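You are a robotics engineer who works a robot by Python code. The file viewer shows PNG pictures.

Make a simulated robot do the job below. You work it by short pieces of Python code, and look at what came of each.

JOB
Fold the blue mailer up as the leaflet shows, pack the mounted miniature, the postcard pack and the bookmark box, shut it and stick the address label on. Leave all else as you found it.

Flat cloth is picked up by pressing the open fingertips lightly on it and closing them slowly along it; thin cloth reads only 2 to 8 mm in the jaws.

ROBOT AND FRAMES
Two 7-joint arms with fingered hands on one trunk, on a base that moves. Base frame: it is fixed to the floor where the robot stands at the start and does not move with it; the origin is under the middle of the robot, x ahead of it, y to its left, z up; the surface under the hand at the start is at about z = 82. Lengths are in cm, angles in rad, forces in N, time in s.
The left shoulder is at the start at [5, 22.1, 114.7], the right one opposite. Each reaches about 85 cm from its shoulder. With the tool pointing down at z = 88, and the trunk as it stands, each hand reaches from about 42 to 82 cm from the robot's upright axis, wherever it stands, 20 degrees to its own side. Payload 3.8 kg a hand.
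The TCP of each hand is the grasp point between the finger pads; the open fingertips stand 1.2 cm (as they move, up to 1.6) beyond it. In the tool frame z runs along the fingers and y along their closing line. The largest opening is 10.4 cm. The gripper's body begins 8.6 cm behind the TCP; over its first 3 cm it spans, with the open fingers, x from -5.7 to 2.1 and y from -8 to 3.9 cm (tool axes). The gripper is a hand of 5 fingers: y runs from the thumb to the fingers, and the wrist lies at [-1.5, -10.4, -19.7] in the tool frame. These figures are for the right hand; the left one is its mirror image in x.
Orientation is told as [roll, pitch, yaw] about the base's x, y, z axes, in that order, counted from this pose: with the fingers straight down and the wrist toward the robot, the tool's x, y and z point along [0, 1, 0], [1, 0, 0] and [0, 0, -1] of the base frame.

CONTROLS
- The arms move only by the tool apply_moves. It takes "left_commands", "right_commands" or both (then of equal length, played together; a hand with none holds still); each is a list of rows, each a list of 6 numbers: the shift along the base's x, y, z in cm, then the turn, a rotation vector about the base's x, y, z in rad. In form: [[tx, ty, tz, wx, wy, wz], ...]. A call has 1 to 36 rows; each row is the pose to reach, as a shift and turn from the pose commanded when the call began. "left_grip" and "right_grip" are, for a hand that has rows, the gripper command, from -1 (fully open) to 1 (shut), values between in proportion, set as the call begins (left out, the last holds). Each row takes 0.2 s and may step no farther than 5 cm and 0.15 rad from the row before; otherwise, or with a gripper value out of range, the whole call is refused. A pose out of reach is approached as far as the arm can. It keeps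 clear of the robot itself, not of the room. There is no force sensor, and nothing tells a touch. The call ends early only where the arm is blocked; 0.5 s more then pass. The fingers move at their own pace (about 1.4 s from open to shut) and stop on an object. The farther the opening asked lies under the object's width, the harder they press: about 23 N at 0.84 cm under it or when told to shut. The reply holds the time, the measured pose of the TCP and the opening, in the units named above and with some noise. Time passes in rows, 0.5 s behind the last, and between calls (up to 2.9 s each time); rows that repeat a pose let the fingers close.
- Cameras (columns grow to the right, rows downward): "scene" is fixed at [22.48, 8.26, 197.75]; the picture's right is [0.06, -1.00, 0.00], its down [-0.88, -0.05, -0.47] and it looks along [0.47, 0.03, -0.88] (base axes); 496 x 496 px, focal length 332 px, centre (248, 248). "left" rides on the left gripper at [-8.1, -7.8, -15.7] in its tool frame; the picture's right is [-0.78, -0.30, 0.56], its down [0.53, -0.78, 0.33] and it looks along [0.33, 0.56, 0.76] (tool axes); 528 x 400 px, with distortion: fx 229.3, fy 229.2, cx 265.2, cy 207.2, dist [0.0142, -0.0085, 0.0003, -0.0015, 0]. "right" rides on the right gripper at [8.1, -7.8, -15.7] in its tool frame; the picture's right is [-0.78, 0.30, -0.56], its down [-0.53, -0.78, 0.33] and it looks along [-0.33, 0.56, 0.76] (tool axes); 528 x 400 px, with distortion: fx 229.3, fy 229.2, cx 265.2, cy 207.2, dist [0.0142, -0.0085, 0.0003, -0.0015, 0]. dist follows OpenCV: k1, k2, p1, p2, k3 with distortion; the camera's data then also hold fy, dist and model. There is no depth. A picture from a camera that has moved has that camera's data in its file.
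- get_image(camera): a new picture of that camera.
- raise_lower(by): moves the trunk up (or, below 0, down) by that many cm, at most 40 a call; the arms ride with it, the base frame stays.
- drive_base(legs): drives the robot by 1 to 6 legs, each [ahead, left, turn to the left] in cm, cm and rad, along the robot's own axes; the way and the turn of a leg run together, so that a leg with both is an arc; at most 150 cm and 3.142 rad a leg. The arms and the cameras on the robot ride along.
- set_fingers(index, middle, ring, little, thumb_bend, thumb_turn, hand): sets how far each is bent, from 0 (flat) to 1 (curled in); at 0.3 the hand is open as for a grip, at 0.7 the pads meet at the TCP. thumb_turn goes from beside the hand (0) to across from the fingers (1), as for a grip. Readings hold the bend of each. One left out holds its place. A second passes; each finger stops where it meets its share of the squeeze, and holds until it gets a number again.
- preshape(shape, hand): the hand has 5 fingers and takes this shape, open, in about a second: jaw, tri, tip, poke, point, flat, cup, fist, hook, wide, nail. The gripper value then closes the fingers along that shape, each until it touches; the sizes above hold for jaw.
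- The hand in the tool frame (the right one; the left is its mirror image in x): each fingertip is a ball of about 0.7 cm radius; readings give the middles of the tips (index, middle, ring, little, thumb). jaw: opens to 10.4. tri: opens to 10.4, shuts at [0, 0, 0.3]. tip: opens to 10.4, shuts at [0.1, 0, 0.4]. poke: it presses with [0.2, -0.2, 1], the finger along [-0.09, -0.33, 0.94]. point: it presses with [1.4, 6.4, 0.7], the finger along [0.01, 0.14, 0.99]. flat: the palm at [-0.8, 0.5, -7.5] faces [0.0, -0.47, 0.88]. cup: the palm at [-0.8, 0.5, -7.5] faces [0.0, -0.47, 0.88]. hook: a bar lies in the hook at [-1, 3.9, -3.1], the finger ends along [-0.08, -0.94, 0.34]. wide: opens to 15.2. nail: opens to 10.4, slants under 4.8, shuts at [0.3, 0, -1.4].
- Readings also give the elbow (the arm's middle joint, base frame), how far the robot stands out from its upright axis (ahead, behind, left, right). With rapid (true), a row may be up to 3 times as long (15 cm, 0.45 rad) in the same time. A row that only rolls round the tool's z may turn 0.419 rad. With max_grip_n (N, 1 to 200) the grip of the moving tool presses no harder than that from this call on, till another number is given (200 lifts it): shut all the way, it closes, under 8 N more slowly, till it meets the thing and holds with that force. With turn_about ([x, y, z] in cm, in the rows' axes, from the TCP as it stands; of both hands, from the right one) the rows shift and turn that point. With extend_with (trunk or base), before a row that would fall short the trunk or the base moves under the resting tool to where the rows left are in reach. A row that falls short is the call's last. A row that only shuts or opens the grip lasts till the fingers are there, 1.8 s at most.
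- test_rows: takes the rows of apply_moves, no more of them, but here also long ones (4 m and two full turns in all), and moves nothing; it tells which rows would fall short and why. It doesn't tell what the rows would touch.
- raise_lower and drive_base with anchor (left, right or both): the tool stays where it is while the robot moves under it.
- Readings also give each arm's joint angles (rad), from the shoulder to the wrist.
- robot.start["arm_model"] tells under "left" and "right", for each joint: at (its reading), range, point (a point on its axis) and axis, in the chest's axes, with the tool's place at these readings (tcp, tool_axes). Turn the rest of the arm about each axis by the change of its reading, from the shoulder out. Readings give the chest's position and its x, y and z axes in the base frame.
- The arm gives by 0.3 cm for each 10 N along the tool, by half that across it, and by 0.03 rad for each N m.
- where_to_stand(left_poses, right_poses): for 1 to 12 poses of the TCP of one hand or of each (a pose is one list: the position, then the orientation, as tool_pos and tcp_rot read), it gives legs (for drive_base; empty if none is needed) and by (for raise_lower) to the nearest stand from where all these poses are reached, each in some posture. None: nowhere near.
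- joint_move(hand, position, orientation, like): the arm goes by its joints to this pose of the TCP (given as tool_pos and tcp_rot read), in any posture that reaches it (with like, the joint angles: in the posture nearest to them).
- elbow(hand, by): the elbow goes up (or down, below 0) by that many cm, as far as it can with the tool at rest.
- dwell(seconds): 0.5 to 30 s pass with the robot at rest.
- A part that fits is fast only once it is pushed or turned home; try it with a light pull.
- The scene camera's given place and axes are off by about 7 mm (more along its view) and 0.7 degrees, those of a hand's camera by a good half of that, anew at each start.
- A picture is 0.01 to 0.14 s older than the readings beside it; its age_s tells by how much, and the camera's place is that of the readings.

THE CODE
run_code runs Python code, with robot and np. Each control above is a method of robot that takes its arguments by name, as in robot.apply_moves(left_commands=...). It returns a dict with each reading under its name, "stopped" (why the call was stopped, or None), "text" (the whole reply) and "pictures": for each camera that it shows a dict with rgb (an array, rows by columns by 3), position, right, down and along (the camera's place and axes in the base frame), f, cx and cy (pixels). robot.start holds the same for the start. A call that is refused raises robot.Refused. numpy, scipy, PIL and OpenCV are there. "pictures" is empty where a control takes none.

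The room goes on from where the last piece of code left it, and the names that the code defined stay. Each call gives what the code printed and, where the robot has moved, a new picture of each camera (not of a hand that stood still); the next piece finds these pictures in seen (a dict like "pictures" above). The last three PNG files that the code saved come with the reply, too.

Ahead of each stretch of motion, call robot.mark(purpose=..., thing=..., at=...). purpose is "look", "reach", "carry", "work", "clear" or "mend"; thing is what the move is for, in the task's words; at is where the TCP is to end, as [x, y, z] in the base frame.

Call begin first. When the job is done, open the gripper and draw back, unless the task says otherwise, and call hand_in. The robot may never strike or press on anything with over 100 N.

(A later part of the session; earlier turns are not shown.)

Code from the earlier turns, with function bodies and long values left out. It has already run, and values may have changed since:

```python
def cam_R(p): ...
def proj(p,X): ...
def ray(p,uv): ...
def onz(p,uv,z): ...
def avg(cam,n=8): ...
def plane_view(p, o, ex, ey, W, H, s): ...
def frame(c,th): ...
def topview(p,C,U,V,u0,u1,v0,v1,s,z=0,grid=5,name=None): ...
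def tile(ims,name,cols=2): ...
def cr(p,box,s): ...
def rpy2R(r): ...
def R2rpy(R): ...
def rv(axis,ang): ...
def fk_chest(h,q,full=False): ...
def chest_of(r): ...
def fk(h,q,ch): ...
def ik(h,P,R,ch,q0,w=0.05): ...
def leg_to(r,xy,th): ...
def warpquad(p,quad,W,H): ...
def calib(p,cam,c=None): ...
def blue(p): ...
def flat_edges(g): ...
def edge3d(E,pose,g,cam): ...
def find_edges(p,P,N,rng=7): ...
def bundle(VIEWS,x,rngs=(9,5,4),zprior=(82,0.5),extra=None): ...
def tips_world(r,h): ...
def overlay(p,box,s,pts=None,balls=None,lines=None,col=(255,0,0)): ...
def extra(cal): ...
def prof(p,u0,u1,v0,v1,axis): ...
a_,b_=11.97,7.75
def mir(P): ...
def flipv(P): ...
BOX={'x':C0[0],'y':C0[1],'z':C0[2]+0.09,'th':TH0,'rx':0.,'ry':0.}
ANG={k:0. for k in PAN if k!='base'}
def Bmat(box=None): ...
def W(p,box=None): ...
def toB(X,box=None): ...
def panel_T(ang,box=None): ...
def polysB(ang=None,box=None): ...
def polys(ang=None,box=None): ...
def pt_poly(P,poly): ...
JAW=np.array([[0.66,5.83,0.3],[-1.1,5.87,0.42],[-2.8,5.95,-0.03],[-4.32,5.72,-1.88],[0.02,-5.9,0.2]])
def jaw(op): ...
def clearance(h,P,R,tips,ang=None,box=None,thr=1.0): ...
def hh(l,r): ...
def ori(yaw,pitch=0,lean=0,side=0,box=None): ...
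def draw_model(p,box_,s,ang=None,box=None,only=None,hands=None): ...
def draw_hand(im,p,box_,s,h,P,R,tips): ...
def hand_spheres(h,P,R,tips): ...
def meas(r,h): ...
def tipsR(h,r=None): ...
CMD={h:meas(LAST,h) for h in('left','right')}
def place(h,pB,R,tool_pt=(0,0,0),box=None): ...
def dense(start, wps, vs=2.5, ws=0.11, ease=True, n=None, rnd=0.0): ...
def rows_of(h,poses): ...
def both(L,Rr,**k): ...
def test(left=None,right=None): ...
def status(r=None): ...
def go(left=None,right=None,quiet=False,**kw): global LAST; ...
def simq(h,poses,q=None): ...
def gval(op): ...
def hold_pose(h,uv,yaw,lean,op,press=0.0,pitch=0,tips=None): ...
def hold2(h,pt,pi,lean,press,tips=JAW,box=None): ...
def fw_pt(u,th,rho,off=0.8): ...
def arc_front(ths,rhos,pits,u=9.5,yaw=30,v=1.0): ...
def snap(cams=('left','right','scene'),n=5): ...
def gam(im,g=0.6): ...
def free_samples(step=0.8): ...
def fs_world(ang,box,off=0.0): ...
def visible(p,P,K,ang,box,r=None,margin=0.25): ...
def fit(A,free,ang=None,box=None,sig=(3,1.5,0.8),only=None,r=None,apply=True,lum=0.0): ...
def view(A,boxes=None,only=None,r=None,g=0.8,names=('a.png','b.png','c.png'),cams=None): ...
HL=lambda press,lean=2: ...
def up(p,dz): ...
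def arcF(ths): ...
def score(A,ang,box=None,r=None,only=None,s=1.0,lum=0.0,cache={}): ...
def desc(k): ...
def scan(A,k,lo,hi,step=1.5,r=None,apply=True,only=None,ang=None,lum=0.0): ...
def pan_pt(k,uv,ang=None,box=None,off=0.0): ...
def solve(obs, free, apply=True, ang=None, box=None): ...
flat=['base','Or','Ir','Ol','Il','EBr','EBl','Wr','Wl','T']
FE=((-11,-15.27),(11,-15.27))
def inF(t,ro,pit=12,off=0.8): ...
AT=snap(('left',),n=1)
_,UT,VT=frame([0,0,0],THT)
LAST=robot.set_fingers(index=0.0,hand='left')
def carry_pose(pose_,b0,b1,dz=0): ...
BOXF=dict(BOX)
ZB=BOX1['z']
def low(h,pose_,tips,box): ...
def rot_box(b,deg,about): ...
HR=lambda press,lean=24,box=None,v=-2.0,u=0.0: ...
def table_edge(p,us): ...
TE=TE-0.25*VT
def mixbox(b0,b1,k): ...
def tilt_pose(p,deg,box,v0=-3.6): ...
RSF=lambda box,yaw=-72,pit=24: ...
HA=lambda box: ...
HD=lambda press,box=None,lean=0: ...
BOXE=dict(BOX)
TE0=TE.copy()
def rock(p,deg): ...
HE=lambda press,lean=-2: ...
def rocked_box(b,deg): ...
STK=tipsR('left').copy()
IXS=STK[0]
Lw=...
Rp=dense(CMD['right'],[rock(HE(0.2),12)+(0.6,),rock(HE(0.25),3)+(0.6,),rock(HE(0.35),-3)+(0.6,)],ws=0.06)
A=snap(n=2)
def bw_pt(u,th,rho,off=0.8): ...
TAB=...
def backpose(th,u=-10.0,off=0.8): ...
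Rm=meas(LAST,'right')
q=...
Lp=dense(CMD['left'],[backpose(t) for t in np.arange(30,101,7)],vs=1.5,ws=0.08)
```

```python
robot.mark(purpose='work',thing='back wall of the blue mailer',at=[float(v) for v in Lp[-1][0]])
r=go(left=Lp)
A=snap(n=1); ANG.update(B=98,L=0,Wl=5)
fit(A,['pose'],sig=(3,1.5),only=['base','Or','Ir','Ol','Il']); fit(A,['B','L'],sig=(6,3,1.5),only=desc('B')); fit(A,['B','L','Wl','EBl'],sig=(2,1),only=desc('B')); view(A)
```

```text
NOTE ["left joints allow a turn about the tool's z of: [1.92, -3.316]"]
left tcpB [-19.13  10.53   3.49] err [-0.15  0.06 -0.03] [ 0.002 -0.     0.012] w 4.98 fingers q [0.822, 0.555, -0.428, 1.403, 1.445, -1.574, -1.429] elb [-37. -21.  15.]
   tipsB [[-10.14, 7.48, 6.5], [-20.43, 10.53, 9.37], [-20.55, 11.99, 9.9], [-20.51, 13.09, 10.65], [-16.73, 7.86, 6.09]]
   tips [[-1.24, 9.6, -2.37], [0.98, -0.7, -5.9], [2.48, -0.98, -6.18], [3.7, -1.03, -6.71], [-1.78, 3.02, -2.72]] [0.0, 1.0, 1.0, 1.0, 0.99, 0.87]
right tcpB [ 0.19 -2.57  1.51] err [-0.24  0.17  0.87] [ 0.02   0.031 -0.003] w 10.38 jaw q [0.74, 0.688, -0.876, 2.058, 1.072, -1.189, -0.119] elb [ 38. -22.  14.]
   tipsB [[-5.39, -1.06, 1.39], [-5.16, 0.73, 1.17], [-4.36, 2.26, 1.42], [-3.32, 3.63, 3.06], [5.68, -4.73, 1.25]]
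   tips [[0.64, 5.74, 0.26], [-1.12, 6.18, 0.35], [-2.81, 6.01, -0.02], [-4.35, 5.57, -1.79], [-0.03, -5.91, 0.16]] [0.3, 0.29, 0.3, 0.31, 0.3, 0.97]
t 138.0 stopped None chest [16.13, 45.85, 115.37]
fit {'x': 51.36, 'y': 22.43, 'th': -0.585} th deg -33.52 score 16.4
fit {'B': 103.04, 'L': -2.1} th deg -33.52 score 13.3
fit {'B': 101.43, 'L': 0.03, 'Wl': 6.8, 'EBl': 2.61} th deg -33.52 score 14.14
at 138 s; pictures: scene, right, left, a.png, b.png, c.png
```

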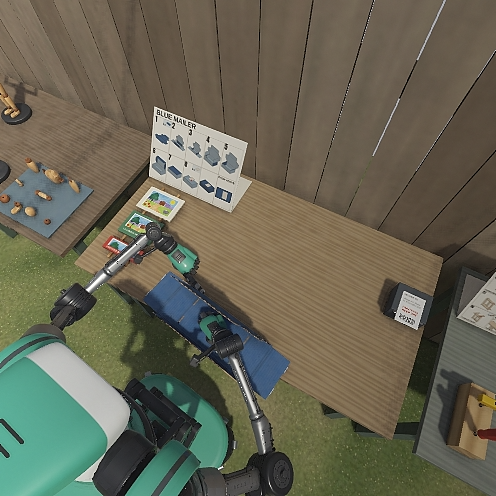

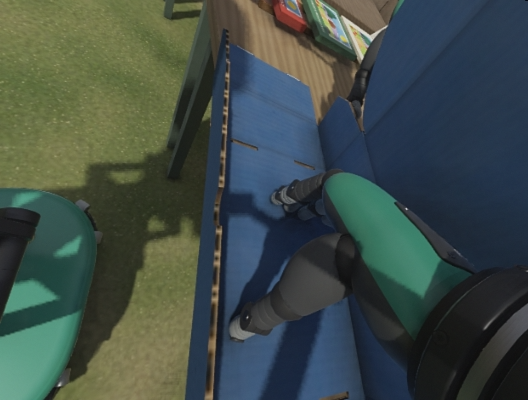

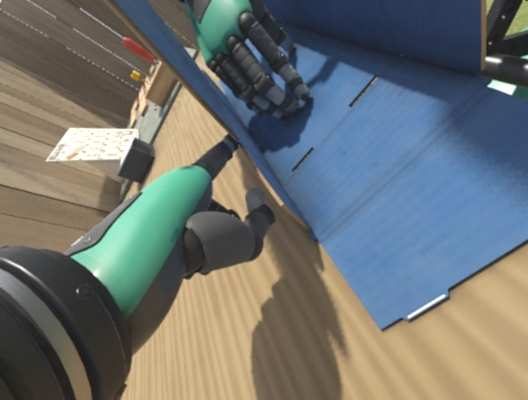

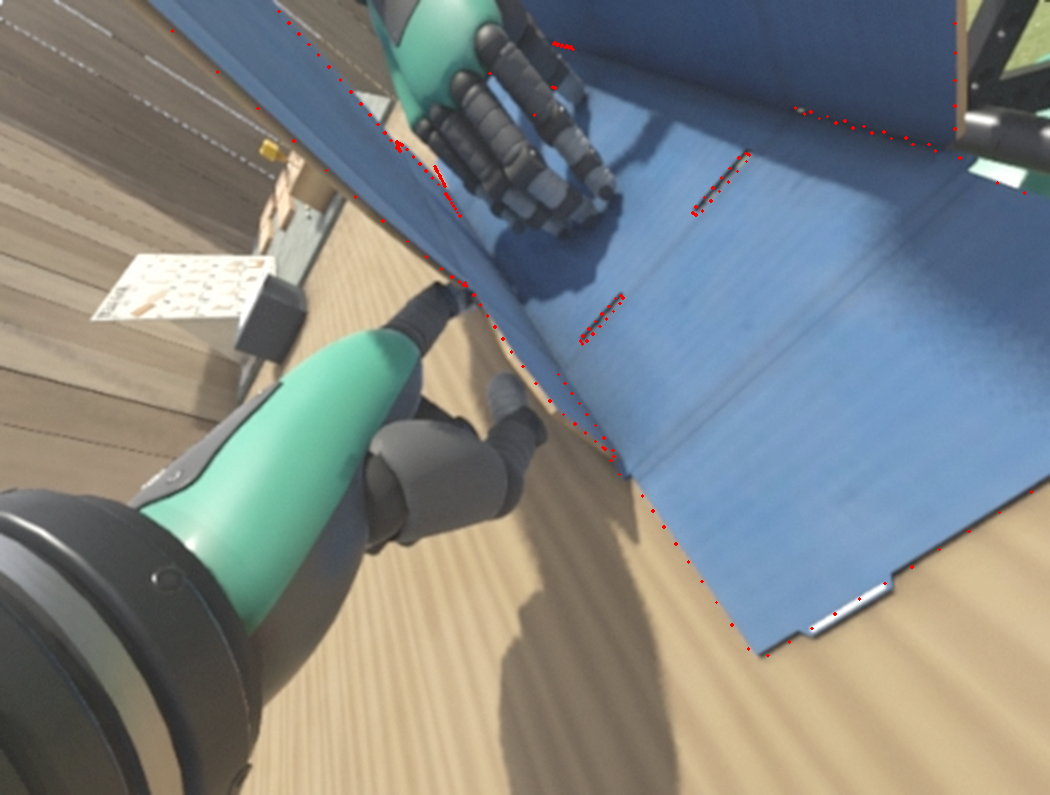

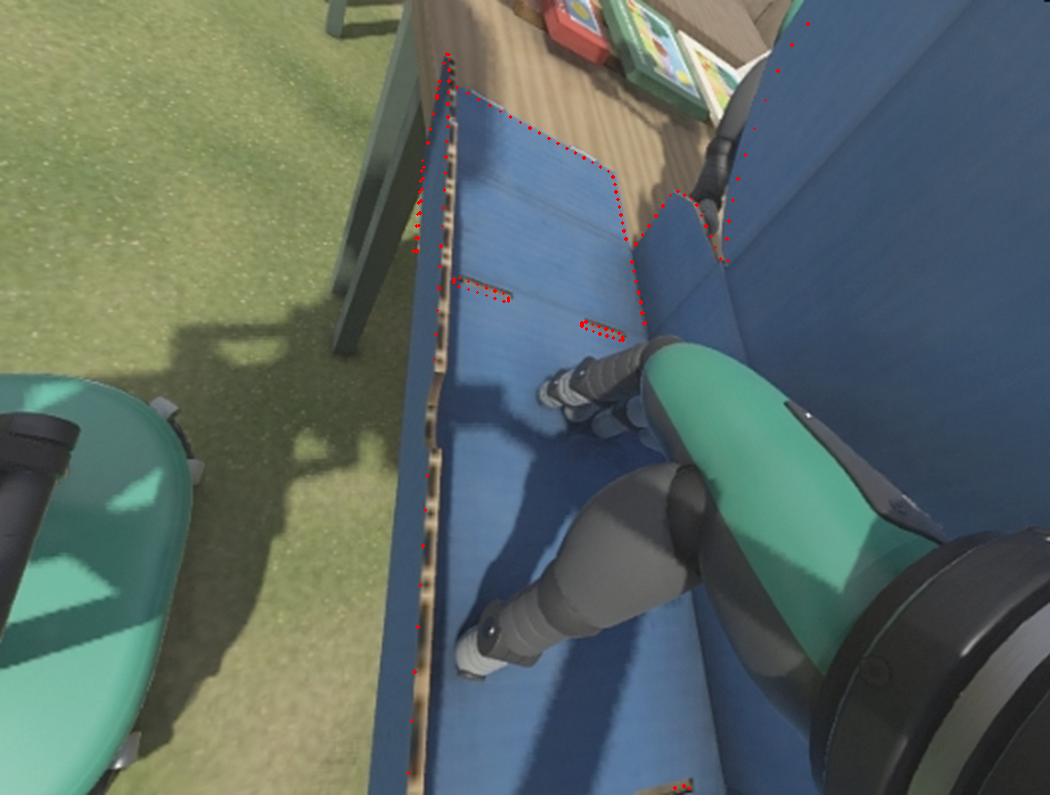

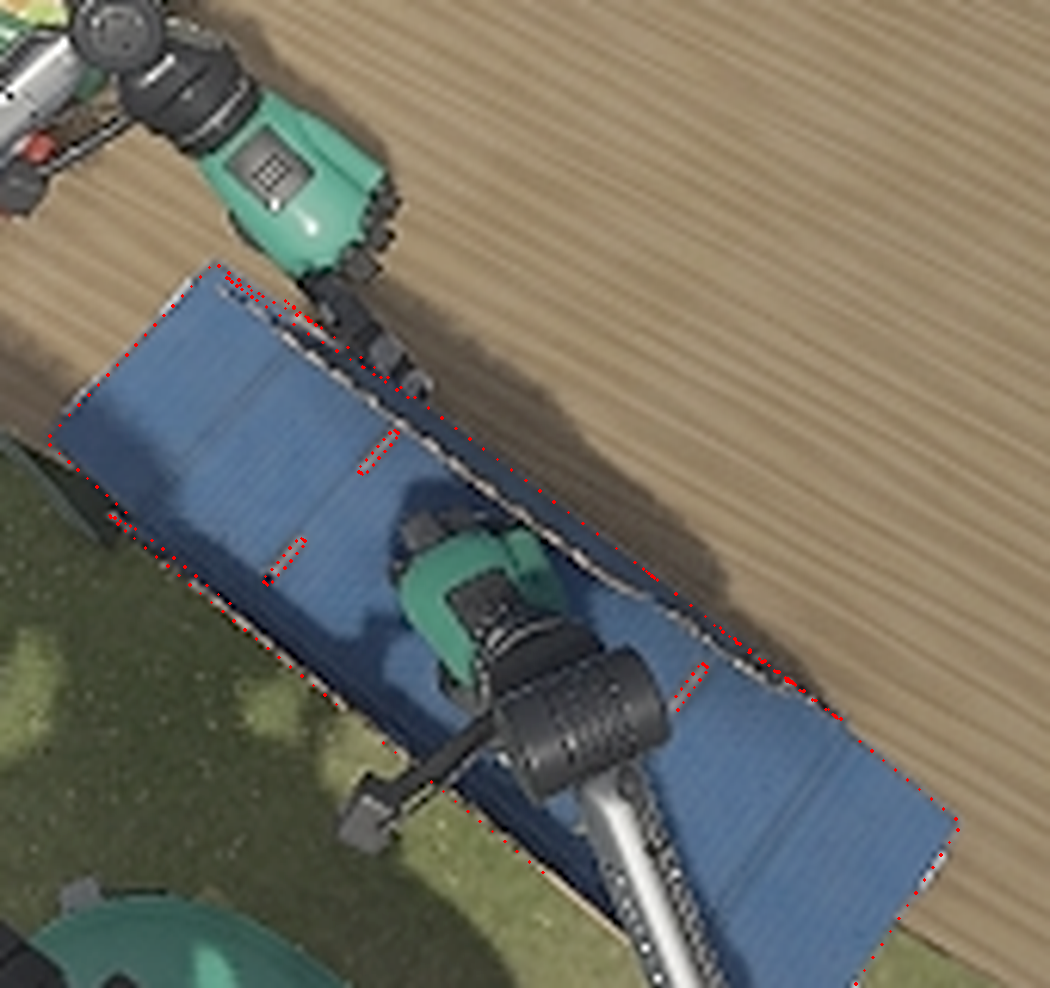

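```python
ANG.update(L=4,EBl=0)
HE2=lambda press,lean: hold2('right',(5.8,-4.9),(-5.3,-1.2),lean,press,box=BOXE)
for lean in (15,22,28):
    p=HE2(0,lean); print(lean,clearance('right',*p,JAW,dict(ANG,B=128,L=4),thr=0.1))
    for L in (-5,-10,-15,-20,-25):
        c=clearance('right',*p,JAW,dict(ANG,B=128,L=L),thr=0.0); 
        if not any(k[0] in('L','T','Wr') for k in c): print('   clear at L',L); break
Rp=dense(CMD['right'],[HE2(0.45,10),HE2(0.45,24)],ws=0.075); n0=len(Rp)
Lp=dense(CMD['left'],[backpose(t) for t in (104,108)],n=n0,ease=False)+[backpose(t) for t in (113,119,124,128,130)]
Rp=Rp+[Rp[-1]]*5; test(Lp,Rp)
```

```text
15 {('base', 'index'): 0.0, ('base', 'thumb'): 0.0, ('L', 'ring'): -0.32, ('L', 'little'): -0.97, ('L', 'palm'): -1.96, ('L', 'wrist'): -2.55, ('T', 'wrist'): -4.64, ('Wr', 'wrist'): -0.14}
   clear at L -25
22 {('base', 'index'): 0.0, ('base', 'thumb'): 0.0, ('F', 'thumb'): -0.59, ('L', 'little'): -1.2, ('L', 'palm'): -1.43, ('L', 'wrist'): -1.0, ('T', 'wrist'): -2.57}
   clear at L -10
28 {('base', 'index'): 0.0, ('base', 'thumb'): 0.0, ('F', 'thumb'): -1.42, ('L', 'little'): -0.52, ('L', 'palm'): -0.69, ('T', 'wrist'): -0.7}
   clear at L -5
TEST every row is in reach
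left fingertips at the last pose, as now bent (base frame): [[59.6, 28.4, 87.8], [68.2, 34.8, 91.9], [69.4, 34.0, 92.6], [70.2, 33.3, 93.2], [64.2, 33.7, 88.1]]
right fingertips at the last pose, as now bent (base frame): [[53.3, 27.5, 82.3], [54.5, 26.3, 82.9], [55.2, 25.1, 84.0], [55.2, 24.4, 86.3], [44.1, 20.3, 82.3]]
at 138 s; pictures: scene
```

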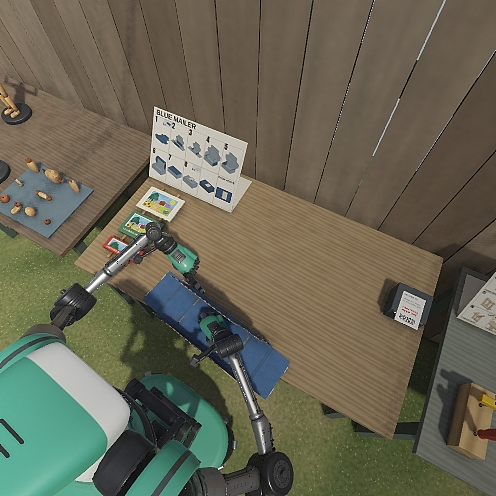

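```python
robot.mark(purpose='work',thing='back wall of the blue mailer',at=[float(v) for v in Lp[-1][0]])
r=go(Lp,Rp); rT=LAST; AT=snap(n=1)
def backfree(th): return place('left',bw_pt(-10.5,th,6.4),ori(-98,np.interp(th,[80,130],[3,-5]),8),IXS)
r=go(left=dense(CMD['left'],[backfree(t) for t in (118,105,92,76)],vs=1.5),quiet=True)
A=snap(n=2); ANG.update(B=89,L=-3,Wl=5)
fit(A,['pose'],sig=(3,1.5),only=['base','Or','Ir','Ol','Il']); fit(A,['B','L'],sig=(6,3,1.5),only=desc('B')); fit(A,['B','L','Wl','T'],sig=(2,1),only=desc('B')); scan(A,'F',70,95,1); view(A)
fit(AT,['B','L'],ang=dict(ANG,B=126,L=-8),sig=(5,3,1.5),only=desc('B'),r=rT,apply=False)
```

```text
NOTE ["left joints allow a turn about the tool's z of: [2.269, -3.142]", "right joints allow a turn about the tool's z of: [2.269, -3.84]"]
left tcpB [-19.57   7.11   4.09] err [-0.01  0.06  0.08] [-0.001 -0.007  0.014] w 5.03 fingers q [0.798, 0.627, -0.492, 1.625, 1.325, -1.621, -1.213] elb [-39. -22.  15.]
   tipsB [[-10.05, 4.72, 5.36], [-19.66, 7.27, 10.11], [-19.73, 8.74, 10.62], [-19.58, 9.86, 11.31], [-16.59, 4.62, 6.22]]
   tips [[-0.98, 9.56, -2.39], [0.98, -0.7, -5.9], [2.48, -0.98, -6.18], [3.7, -1.03, -6.71], [-1.78, 3.02, -2.72]] [0.01, 1.0, 1.0, 1.0, 0.99, 0.87]
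right tcpB [ 0.06 -2.93  1.19] err [-0.2  -0.08  0.49] [ 0.004  0.009 -0.002] w 9.8 jaw q [0.675, 0.721, -1.051, 2.297, 0.407, -1.164, 0.01] elb [ 39. -24.  13.]
   tipsB [[-5.37, -1.3, 0.9], [-5.12, 0.38, 1.49], [-4.57, 1.62, 2.58], [-3.82, 2.07, 4.81], [5.74, -5.13, 0.78]]
   tips [[0.62, 5.63, 0.29], [-1.13, 6.03, 0.43], [-2.81, 6.01, -0.02], [-4.35, 5.57, -1.79], [0.05, -6.1, 0.16]] [0.3, 0.3, 0.3, 0.31, 0.33, 0.99]
t 141.7 stopped None chest [16.15, 45.9, 115.4]
NOTE ["left joints allow a turn about the tool's z of: [1.745, -3.491]"]
fit {'x': 51.3, 'y': 22.56, 'th': -0.57} th deg -32.64 score 15.75
fit {'B': 86.99, 'L': -3.17} th deg -32.64 score 14.05
fit {'B': 86.3, 'L': -2.71, 'Wl': 7.95, 'T': 0.74} th deg -32.64 score 16.01
F [(77.0, 0.055)]
fit {'B': 125.0, 'L': 1.18} th deg -32.64 score 12.6
at 145 s; pictures: scene, right, left, a.png, b.png, c.png
```

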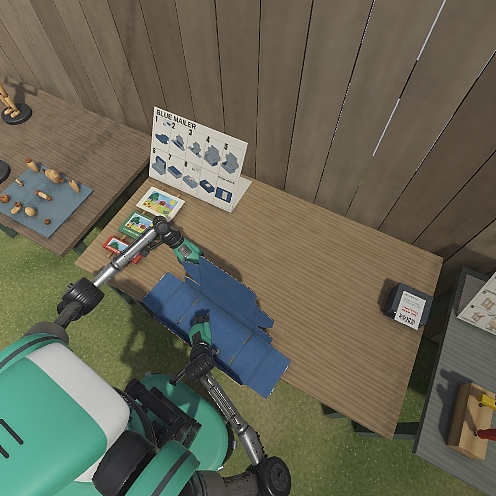

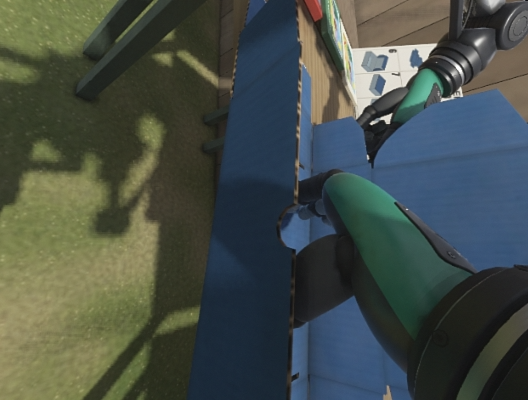

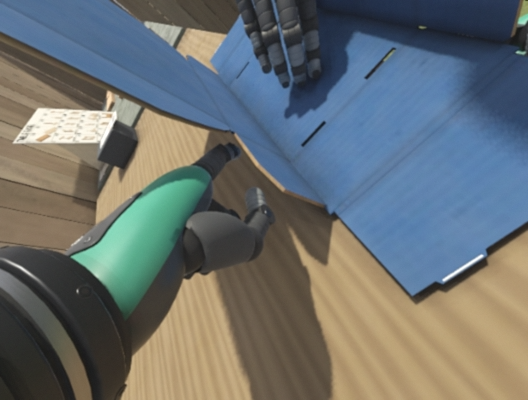

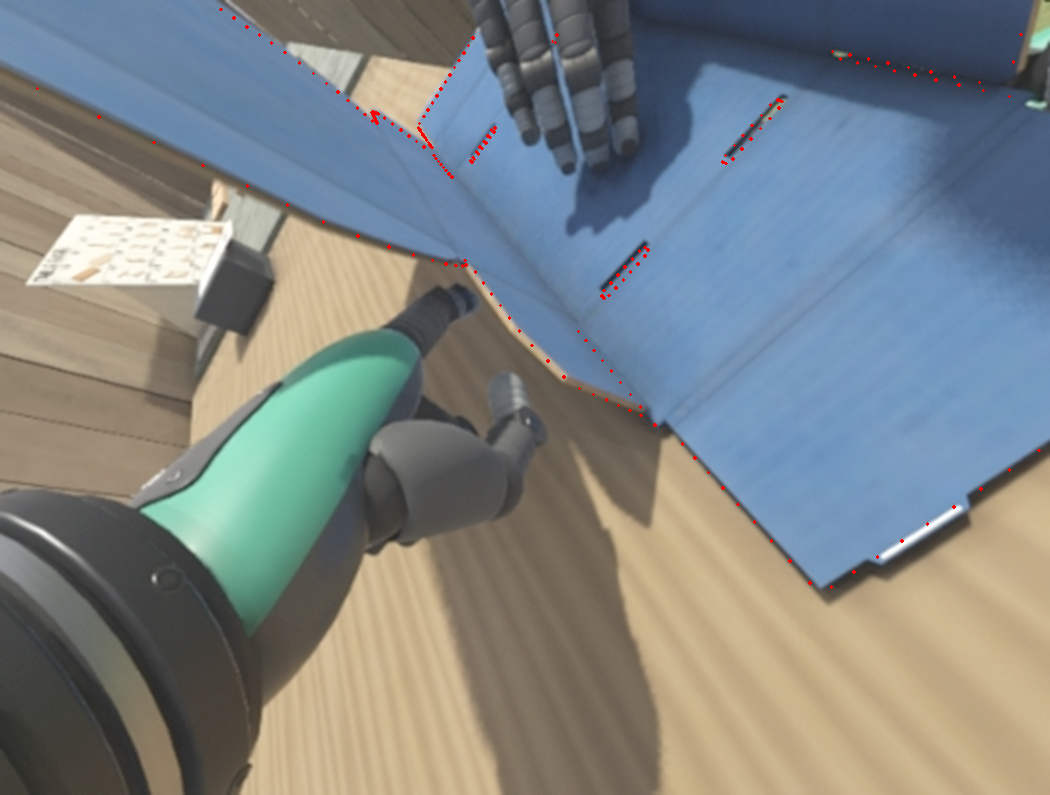

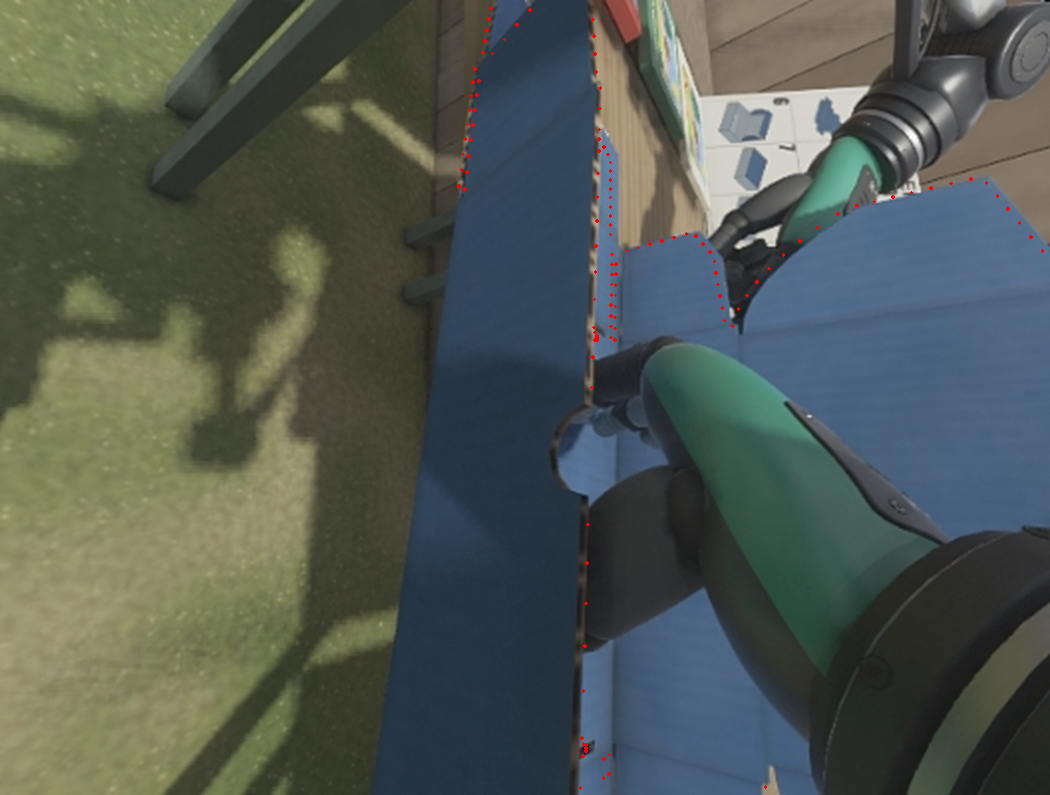

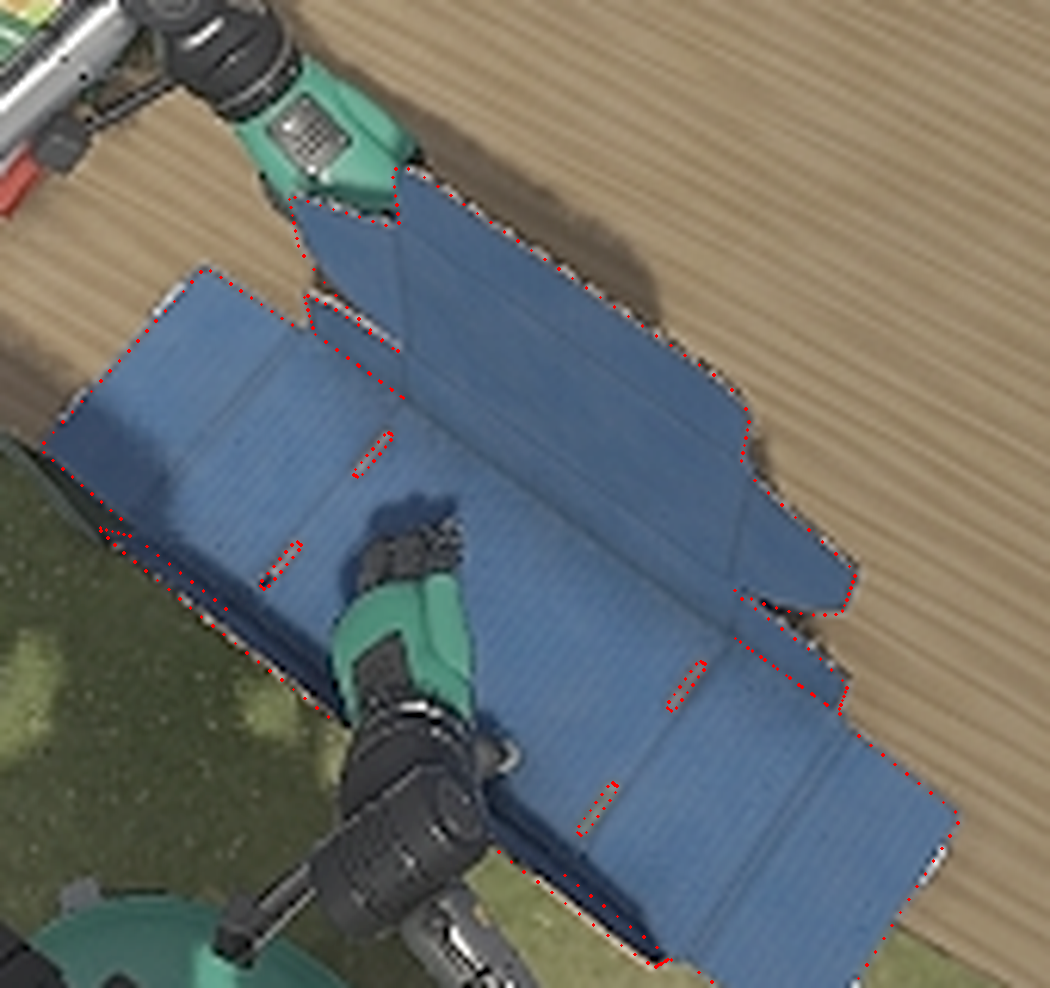

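```python
ANG.update(F=82,B=86,T=0)
HR2=lambda press,lean=4: hold2('right',(9.7,0.8),(-2.0,0.2),lean,press)
print(clearance('right',*HR2(0),JAW,thr=0.8))
def ear_pt(k,phi,r=5.8,hgt=3.0,off=0.8,ang=None):
    s=1 if k[-1]=='r' else -1; f=-1 if k[1]=='F' else 1
    return toB(pan_pt(k,(s*(11.72+r),f*(b_+hgt)),dict(ang or ANG,**{k:phi}),off=-off))
def earpose(h,k,phi,yaw,pit=-10,r=5.8,hgt=2.8,tip=None,lean=0): return place(h,ear_pt(k,phi,r,hgt),ori(yaw,pit,lean),IXS if tip is None else tip)
eB=lambda p: earpose('left','EBl',p,np.interp(p,[0,30,90],[-95,-90,-62]))
eF=lambda p: earpose('left','EFl',p,np.interp(p,[0,90,130],[-72,-80,-88]))
q=None
for p in(-12,20,55,90,131):
    w=eB(p); q,e=simq('left',[w],q); print('B',p,ear_pt('EBl',p).round(1),clearance('left',*w,STK,dict(ANG,EBl=max(p,0)),thr=0.6),hh((*w,STK),(*HR2(0),JAW)),q,e)
for p in(-12,20,55,90,131):
    w=eF(p); q,e=simq('left',[w],q); print('F',p,ear_pt('EFl',p).round(1),clearance('left',*w,STK,dict(ANG,EBl=90,EFl=max(p,0)),thr=0.6),hh((*w,STK),(*HR2(0),JAW)),q,e)
print(clearance('right',*HR2(0),JAW,dict(ANG,EBl=130,EFl=130),thr=2))
```

```text
{('base', 'index'): 0.0, ('base', 'middle'): 0.0, ('base', 'ring'): 0.57, ('base', 'thumb'): 0.0, ('tbl', 'index'): 0.17, ('tbl', 'middle'): 0.17, ('tbl', 'ring'): 0.74, ('tbl', 'thumb'): 0.17}
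B -12 [-17.2   9.9   2.9] {} (14.7, 'index', 'little') [ 1.    0.58 -0.56  1.18  1.28 -1.71 -1.38] 0.0
B 20 [-17.4   6.7   3.1] {('EBl', 'index'): 0.02} (14.2, 'index', 'ring') [ 0.85  0.68 -0.5   1.43  1.32 -1.7  -1.24] 0.0
B 55 [-15.7   3.7   3.3] {('EBl', 'index'): 0.02} (12.1, 'index', 'middle') [ 0.6   0.79 -0.37  1.78  1.3  -1.6  -0.89] 0.0
B 90 [-12.5   2.2   3.4] {('EBl', 'index'): 0.02} (8.7, 'index', 'middle') [ 0.41  0.81 -0.3   2.06  1.15 -1.52 -0.48] 0.0
B 131 [-8.5  3.1  3.3] {('EBl', 'index'): 0.02} (4.9, 'index', 'middle') [ 0.49  0.71 -0.41  2.05  1.06 -1.54 -0.4 ] 0.0
F -12 [-17.2 -10.1   2.7] {} (17.1, 'index', 'index') [-0.15  0.73  0.23  2.33  1.21 -1.67 -0.81] 0.0
F 20 [-17.4  -6.9   3.1] {('EFl', 'index'): 0.02} (15.7, 'index', 'index') [ 0.03  0.75  0.12  2.21  1.23 -1.69 -0.83] 0.0
F 55 [-15.7  -3.9   3.6] {('EFl', 'index'): 0.02} (12.9, 'index', 'middle') [ 0.24  0.72 -0.04  2.1   1.21 -1.73 -0.84] 0.0
F 90 [-12.5  -2.4   3.8] {('EFl', 'index'): 0.02} (9.4, 'index', 'middle') [ 0.37  0.65 -0.17  2.04  1.17 -1.75 -0.83] 0.0
F 131 [-8.5 -3.3  3.7] {('EFl', 'index'): 0.02} (6.3, 'index', 'middle') [ 0.47  0.58 -0.3   2.    1.15 -1.78 -0.88] 0.0
{('base', 'index'): 0.0, ('base', 'middle'): 0.0, ('base', 'ring'): 0.57, ('base', 'thumb'): 0.0, ('Or', 'thumb'): 1.66, ('tbl', 'index'): 0.17, ('tbl', 'middle'): 0.17, ('tbl', 'ring'): 0.74, ('tbl', 'thumb'): 0.17}
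at 145 s; pictures: none, as the robot has not moved
```

```python
Lp,Rp=both([eB(-14)],[HE2(-0.8,18)+(1.0,),HR2(-0.9)+(2.0,),HR2(0.25)+(0.6,)],vs=2.0,ws=0.1)
test(Lp,Rp)
robot.mark(purpose='reach',thing='base and rear left ear of the blue mailer',at=[float(v) for v in Lp[-1][0]])
r=go(Lp,Rp,quiet=True)
A=snap(n=1); fit(A,['pose'],sig=(3,1.5),only=['base','Or','Ir','Ol','Il']); fit(A,['B','L'],sig=(3,1.5),only=desc('B')); scan(A,'F',70,95,1)
Lp=dense(CMD['left'],[eB(p) for p in np.arange(5,132,14)],vs=1.6,ws=0.1)
robot.mark(purpose='work',thing='rear left ear of the blue mailer',at=[float(v) for v in Lp[-1][0]])
r=go(left=Lp); rT=LAST; AT=snap(('left','right'),n=1)
r=go(left=dense(CMD['left'],[eB(p) for p in (112,92)]+[place('left',(-14.6,1.6,3.3),ori(-64,-10),IXS)],vs=1.8),quiet=True)
A=snap(n=2); ANG['EBl']=88
scan(A,'EBl',60,110,2); scan(AT,'EBl',110,140,2,r=rT,apply=False); view(A)
```

```text
TEST every row is in reach
left fingertips at the last pose, as now bent (base frame): [[69.0, 31.6, 84.6], [76.6, 37.9, 89.7], [77.9, 37.1, 90.1], [78.8, 36.3, 90.6], [72.4, 37.0, 86.0]]
right fingertips at the last pose, as now bent (base frame): [[52.6, 24.1, 82.5], [54.1, 23.3, 82.5], [55.5, 22.4, 83.0], [56.5, 21.3, 85.0], [46.8, 14.0, 82.6]]
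NOTE ["left joints allow a turn about the tool's z of: [1.571, -4.712]", "right joints allow a turn about the tool's z of: [2.443, -2.793]"]
fit {'x': 51.34, 'y': 22.78, 'th': -0.568} th deg -32.54 score 17.03
fit {'B': 81.22, 'L': -0.41} th deg -32.54 score 13.85
F [(81.0, 0.077)]
NOTE ["left joints allow a turn about the tool's z of: [2.967, -1.396]"]
left tcpB [-17.99  -0.31   2.79] err [-0.18  0.01  0.07] [ 0.006  0.003 -0.004] w 4.76 fingers q [0.539, 0.77, -0.452, 2.051, 1.105, -1.508, -0.377] elb [-42. -28.  14.]
   tipsB [[-9.47, 3.72, 3.08], [-18.13, 0.67, 8.73], [-19.03, 1.89, 9.06], [-19.56, 2.99, 9.6], [-14.1, -0.3, 4.93]]
   tips [[-0.4, 9.22, -1.92], [0.98, -0.7, -5.9], [2.48, -0.98, -6.18], [3.7, -1.03, -6.71], [-1.78, 3.02, -2.72]] [0.03, 1.0, 1.0, 1.0, 0.99, 0.87]
right tcpB [3.89 1.   1.34] err [-0.13  0.1   0.53] [ 0.005  0.011 -0.002] w 9.25 jaw q [0.864, 0.745, -0.92, 1.901, 1.372, -1.175, -0.709] elb [ 39. -21.  17.]
   tipsB [[-1.97, 0.42, 1.04], [-2.03, 2.14, 1.18], [-2.1, 3.84, 1.7], [-1.61, 5.24, 3.57], [9.7, 0.99, 1.1]]
   tips [[0.65, 5.85, 0.38], [-1.08, 5.92, 0.37], [-2.81, 6.01, -0.02], [-4.35, 5.57, -1.79], [-0.02, -5.81, 0.1]] [0.31, 0.3, 0.3, 0.31, 0.38, 0.97]
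t 154.0 stopped None chest [16.13, 45.89, 115.37]
NOTE ["left joints allow a turn about the tool's z of: [2.967, -1.745]"]
EBl [(88.0, 0.042), (60.0, 0.015), (64.0, 0.015)]
EBl [(134.0, 0.039)]
at 158 s; pictures: scene, right, left, a.png, b.png, c.png
```

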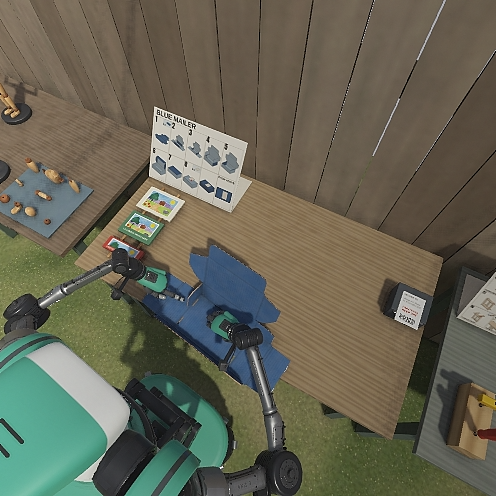

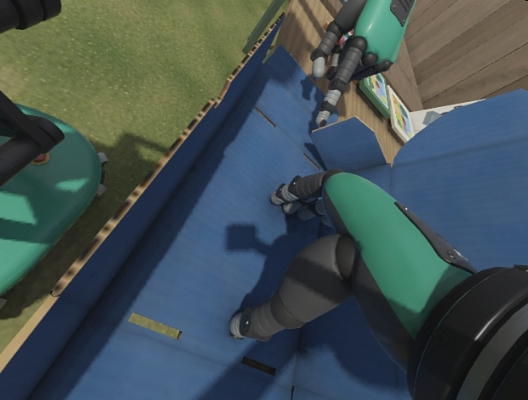

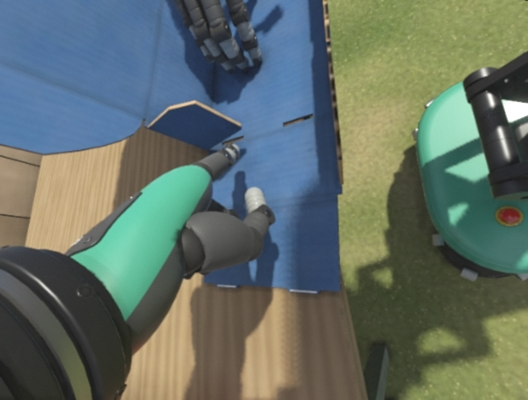

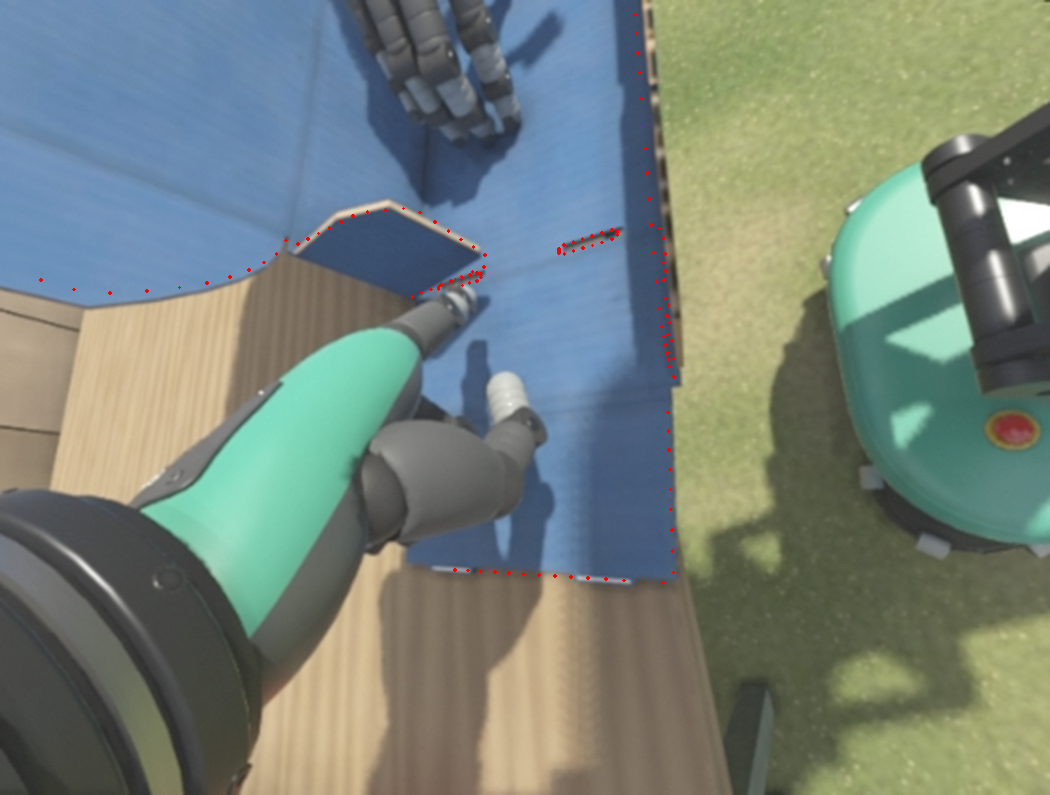

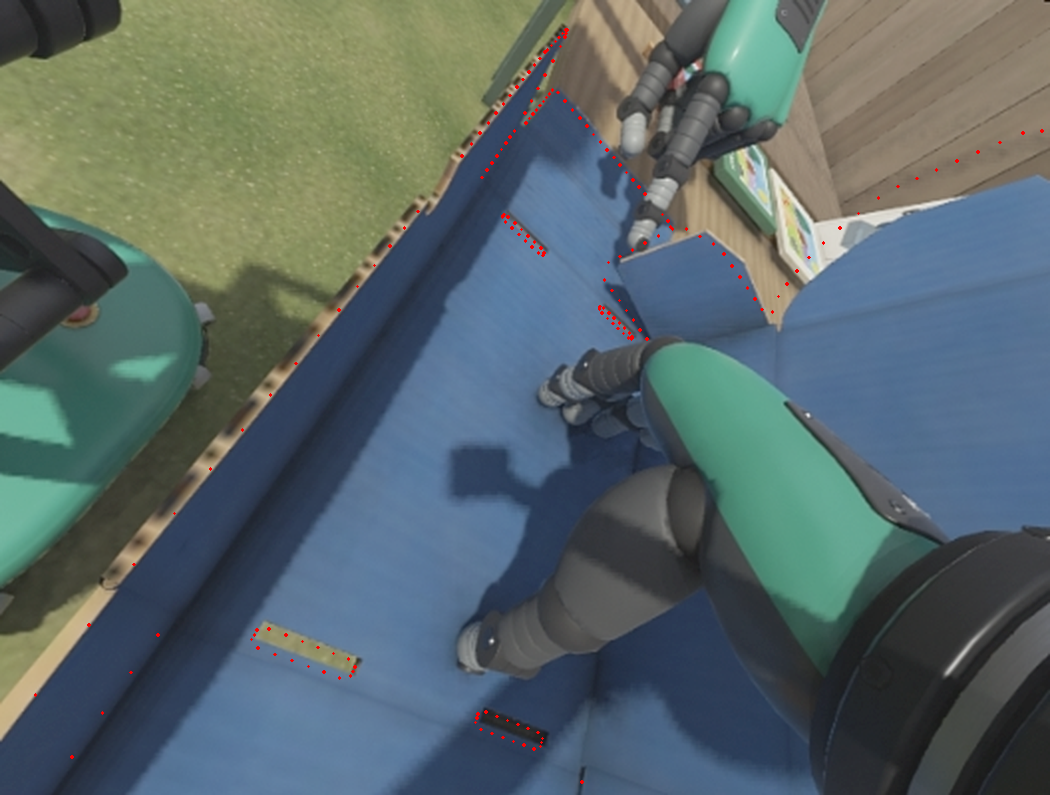

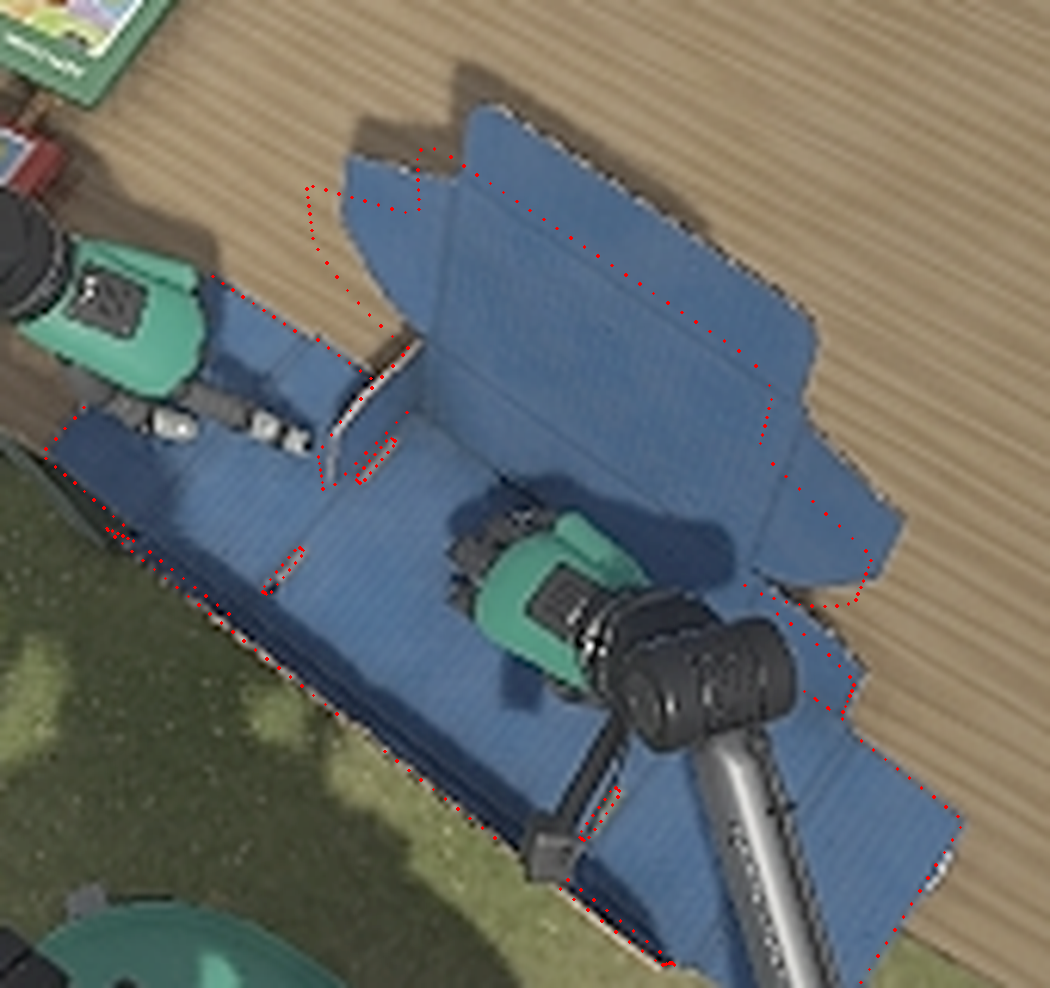

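```python
FLAT=['base','Or','Ir','Ol','Il']
def measure(A,r=None):
    fit(A,['pose'],sig=(2,1),only=FLAT,r=r); fit(A,['B','L'],sig=(3,1.5,0.8),only=desc('B'),r=r); fit(A,['F'],sig=(2,1),only=desc('F'),r=r)
ANG.update(B=74,L=-1,EBl=90,Wl=7)
A=snap(n=3); measure(A); fit(A,['B','L','EBl','Wl','T'],sig=(2,1),only=desc('B'))
def lidtop(p,r=None):
    an,_=fit({'scene':p},['B'],sig=(1.5,0.8),only=['T'],apply=False,r=r); return an['B']
lidtop(A['scene'])
LAST=robot.dwell(seconds=8); A=snap(n=3); lidtop(A['scene']); measure(A); view(A,cams=['right','scene'])
print(rT['left_fingertips'][0]); fit(AT,['B','EBl'],ang=dict(ANG,B=72,EBl=128),sig=(4,2,1),only=desc('B'),r=rT,apply=False); tile([AT['left']['rgb'],AT['right']['rgb']],'c.png')
```

```text
fit {'x': 51.42, 'y': 22.89, 'th': -0.564} th deg -32.34 score 15.71
fit {'B': 72.59, 'L': 1.03} th deg -32.34 score 16.29
fit {'F': 80.97} th deg -32.34 score 10.93
fit {'B': 73.64, 'L': -0.99, 'EBl': 91.08, 'Wl': 6.21, 'T': 2.4} th deg -32.34 score 16.17
fit {'B': 73.57} th deg -32.34 score 4.59
fit {'B': 73.55} th deg -32.34 score 4.59
fit {'x': 51.35, 'y': 22.86, 'th': -0.567} th deg -32.48 score 16.48
fit {'B': 73.52, 'L': -0.87} th deg -32.48 score 17.48
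fit {'F': 80.78} th deg -32.48 score 10.82
[-0.4, 9.22, -1.92]
fit {'B': 76.54, 'EBl': 132.21} th deg -32.48 score 2.84
at 174 s; pictures: scene, a.png, b.png, c.png
```

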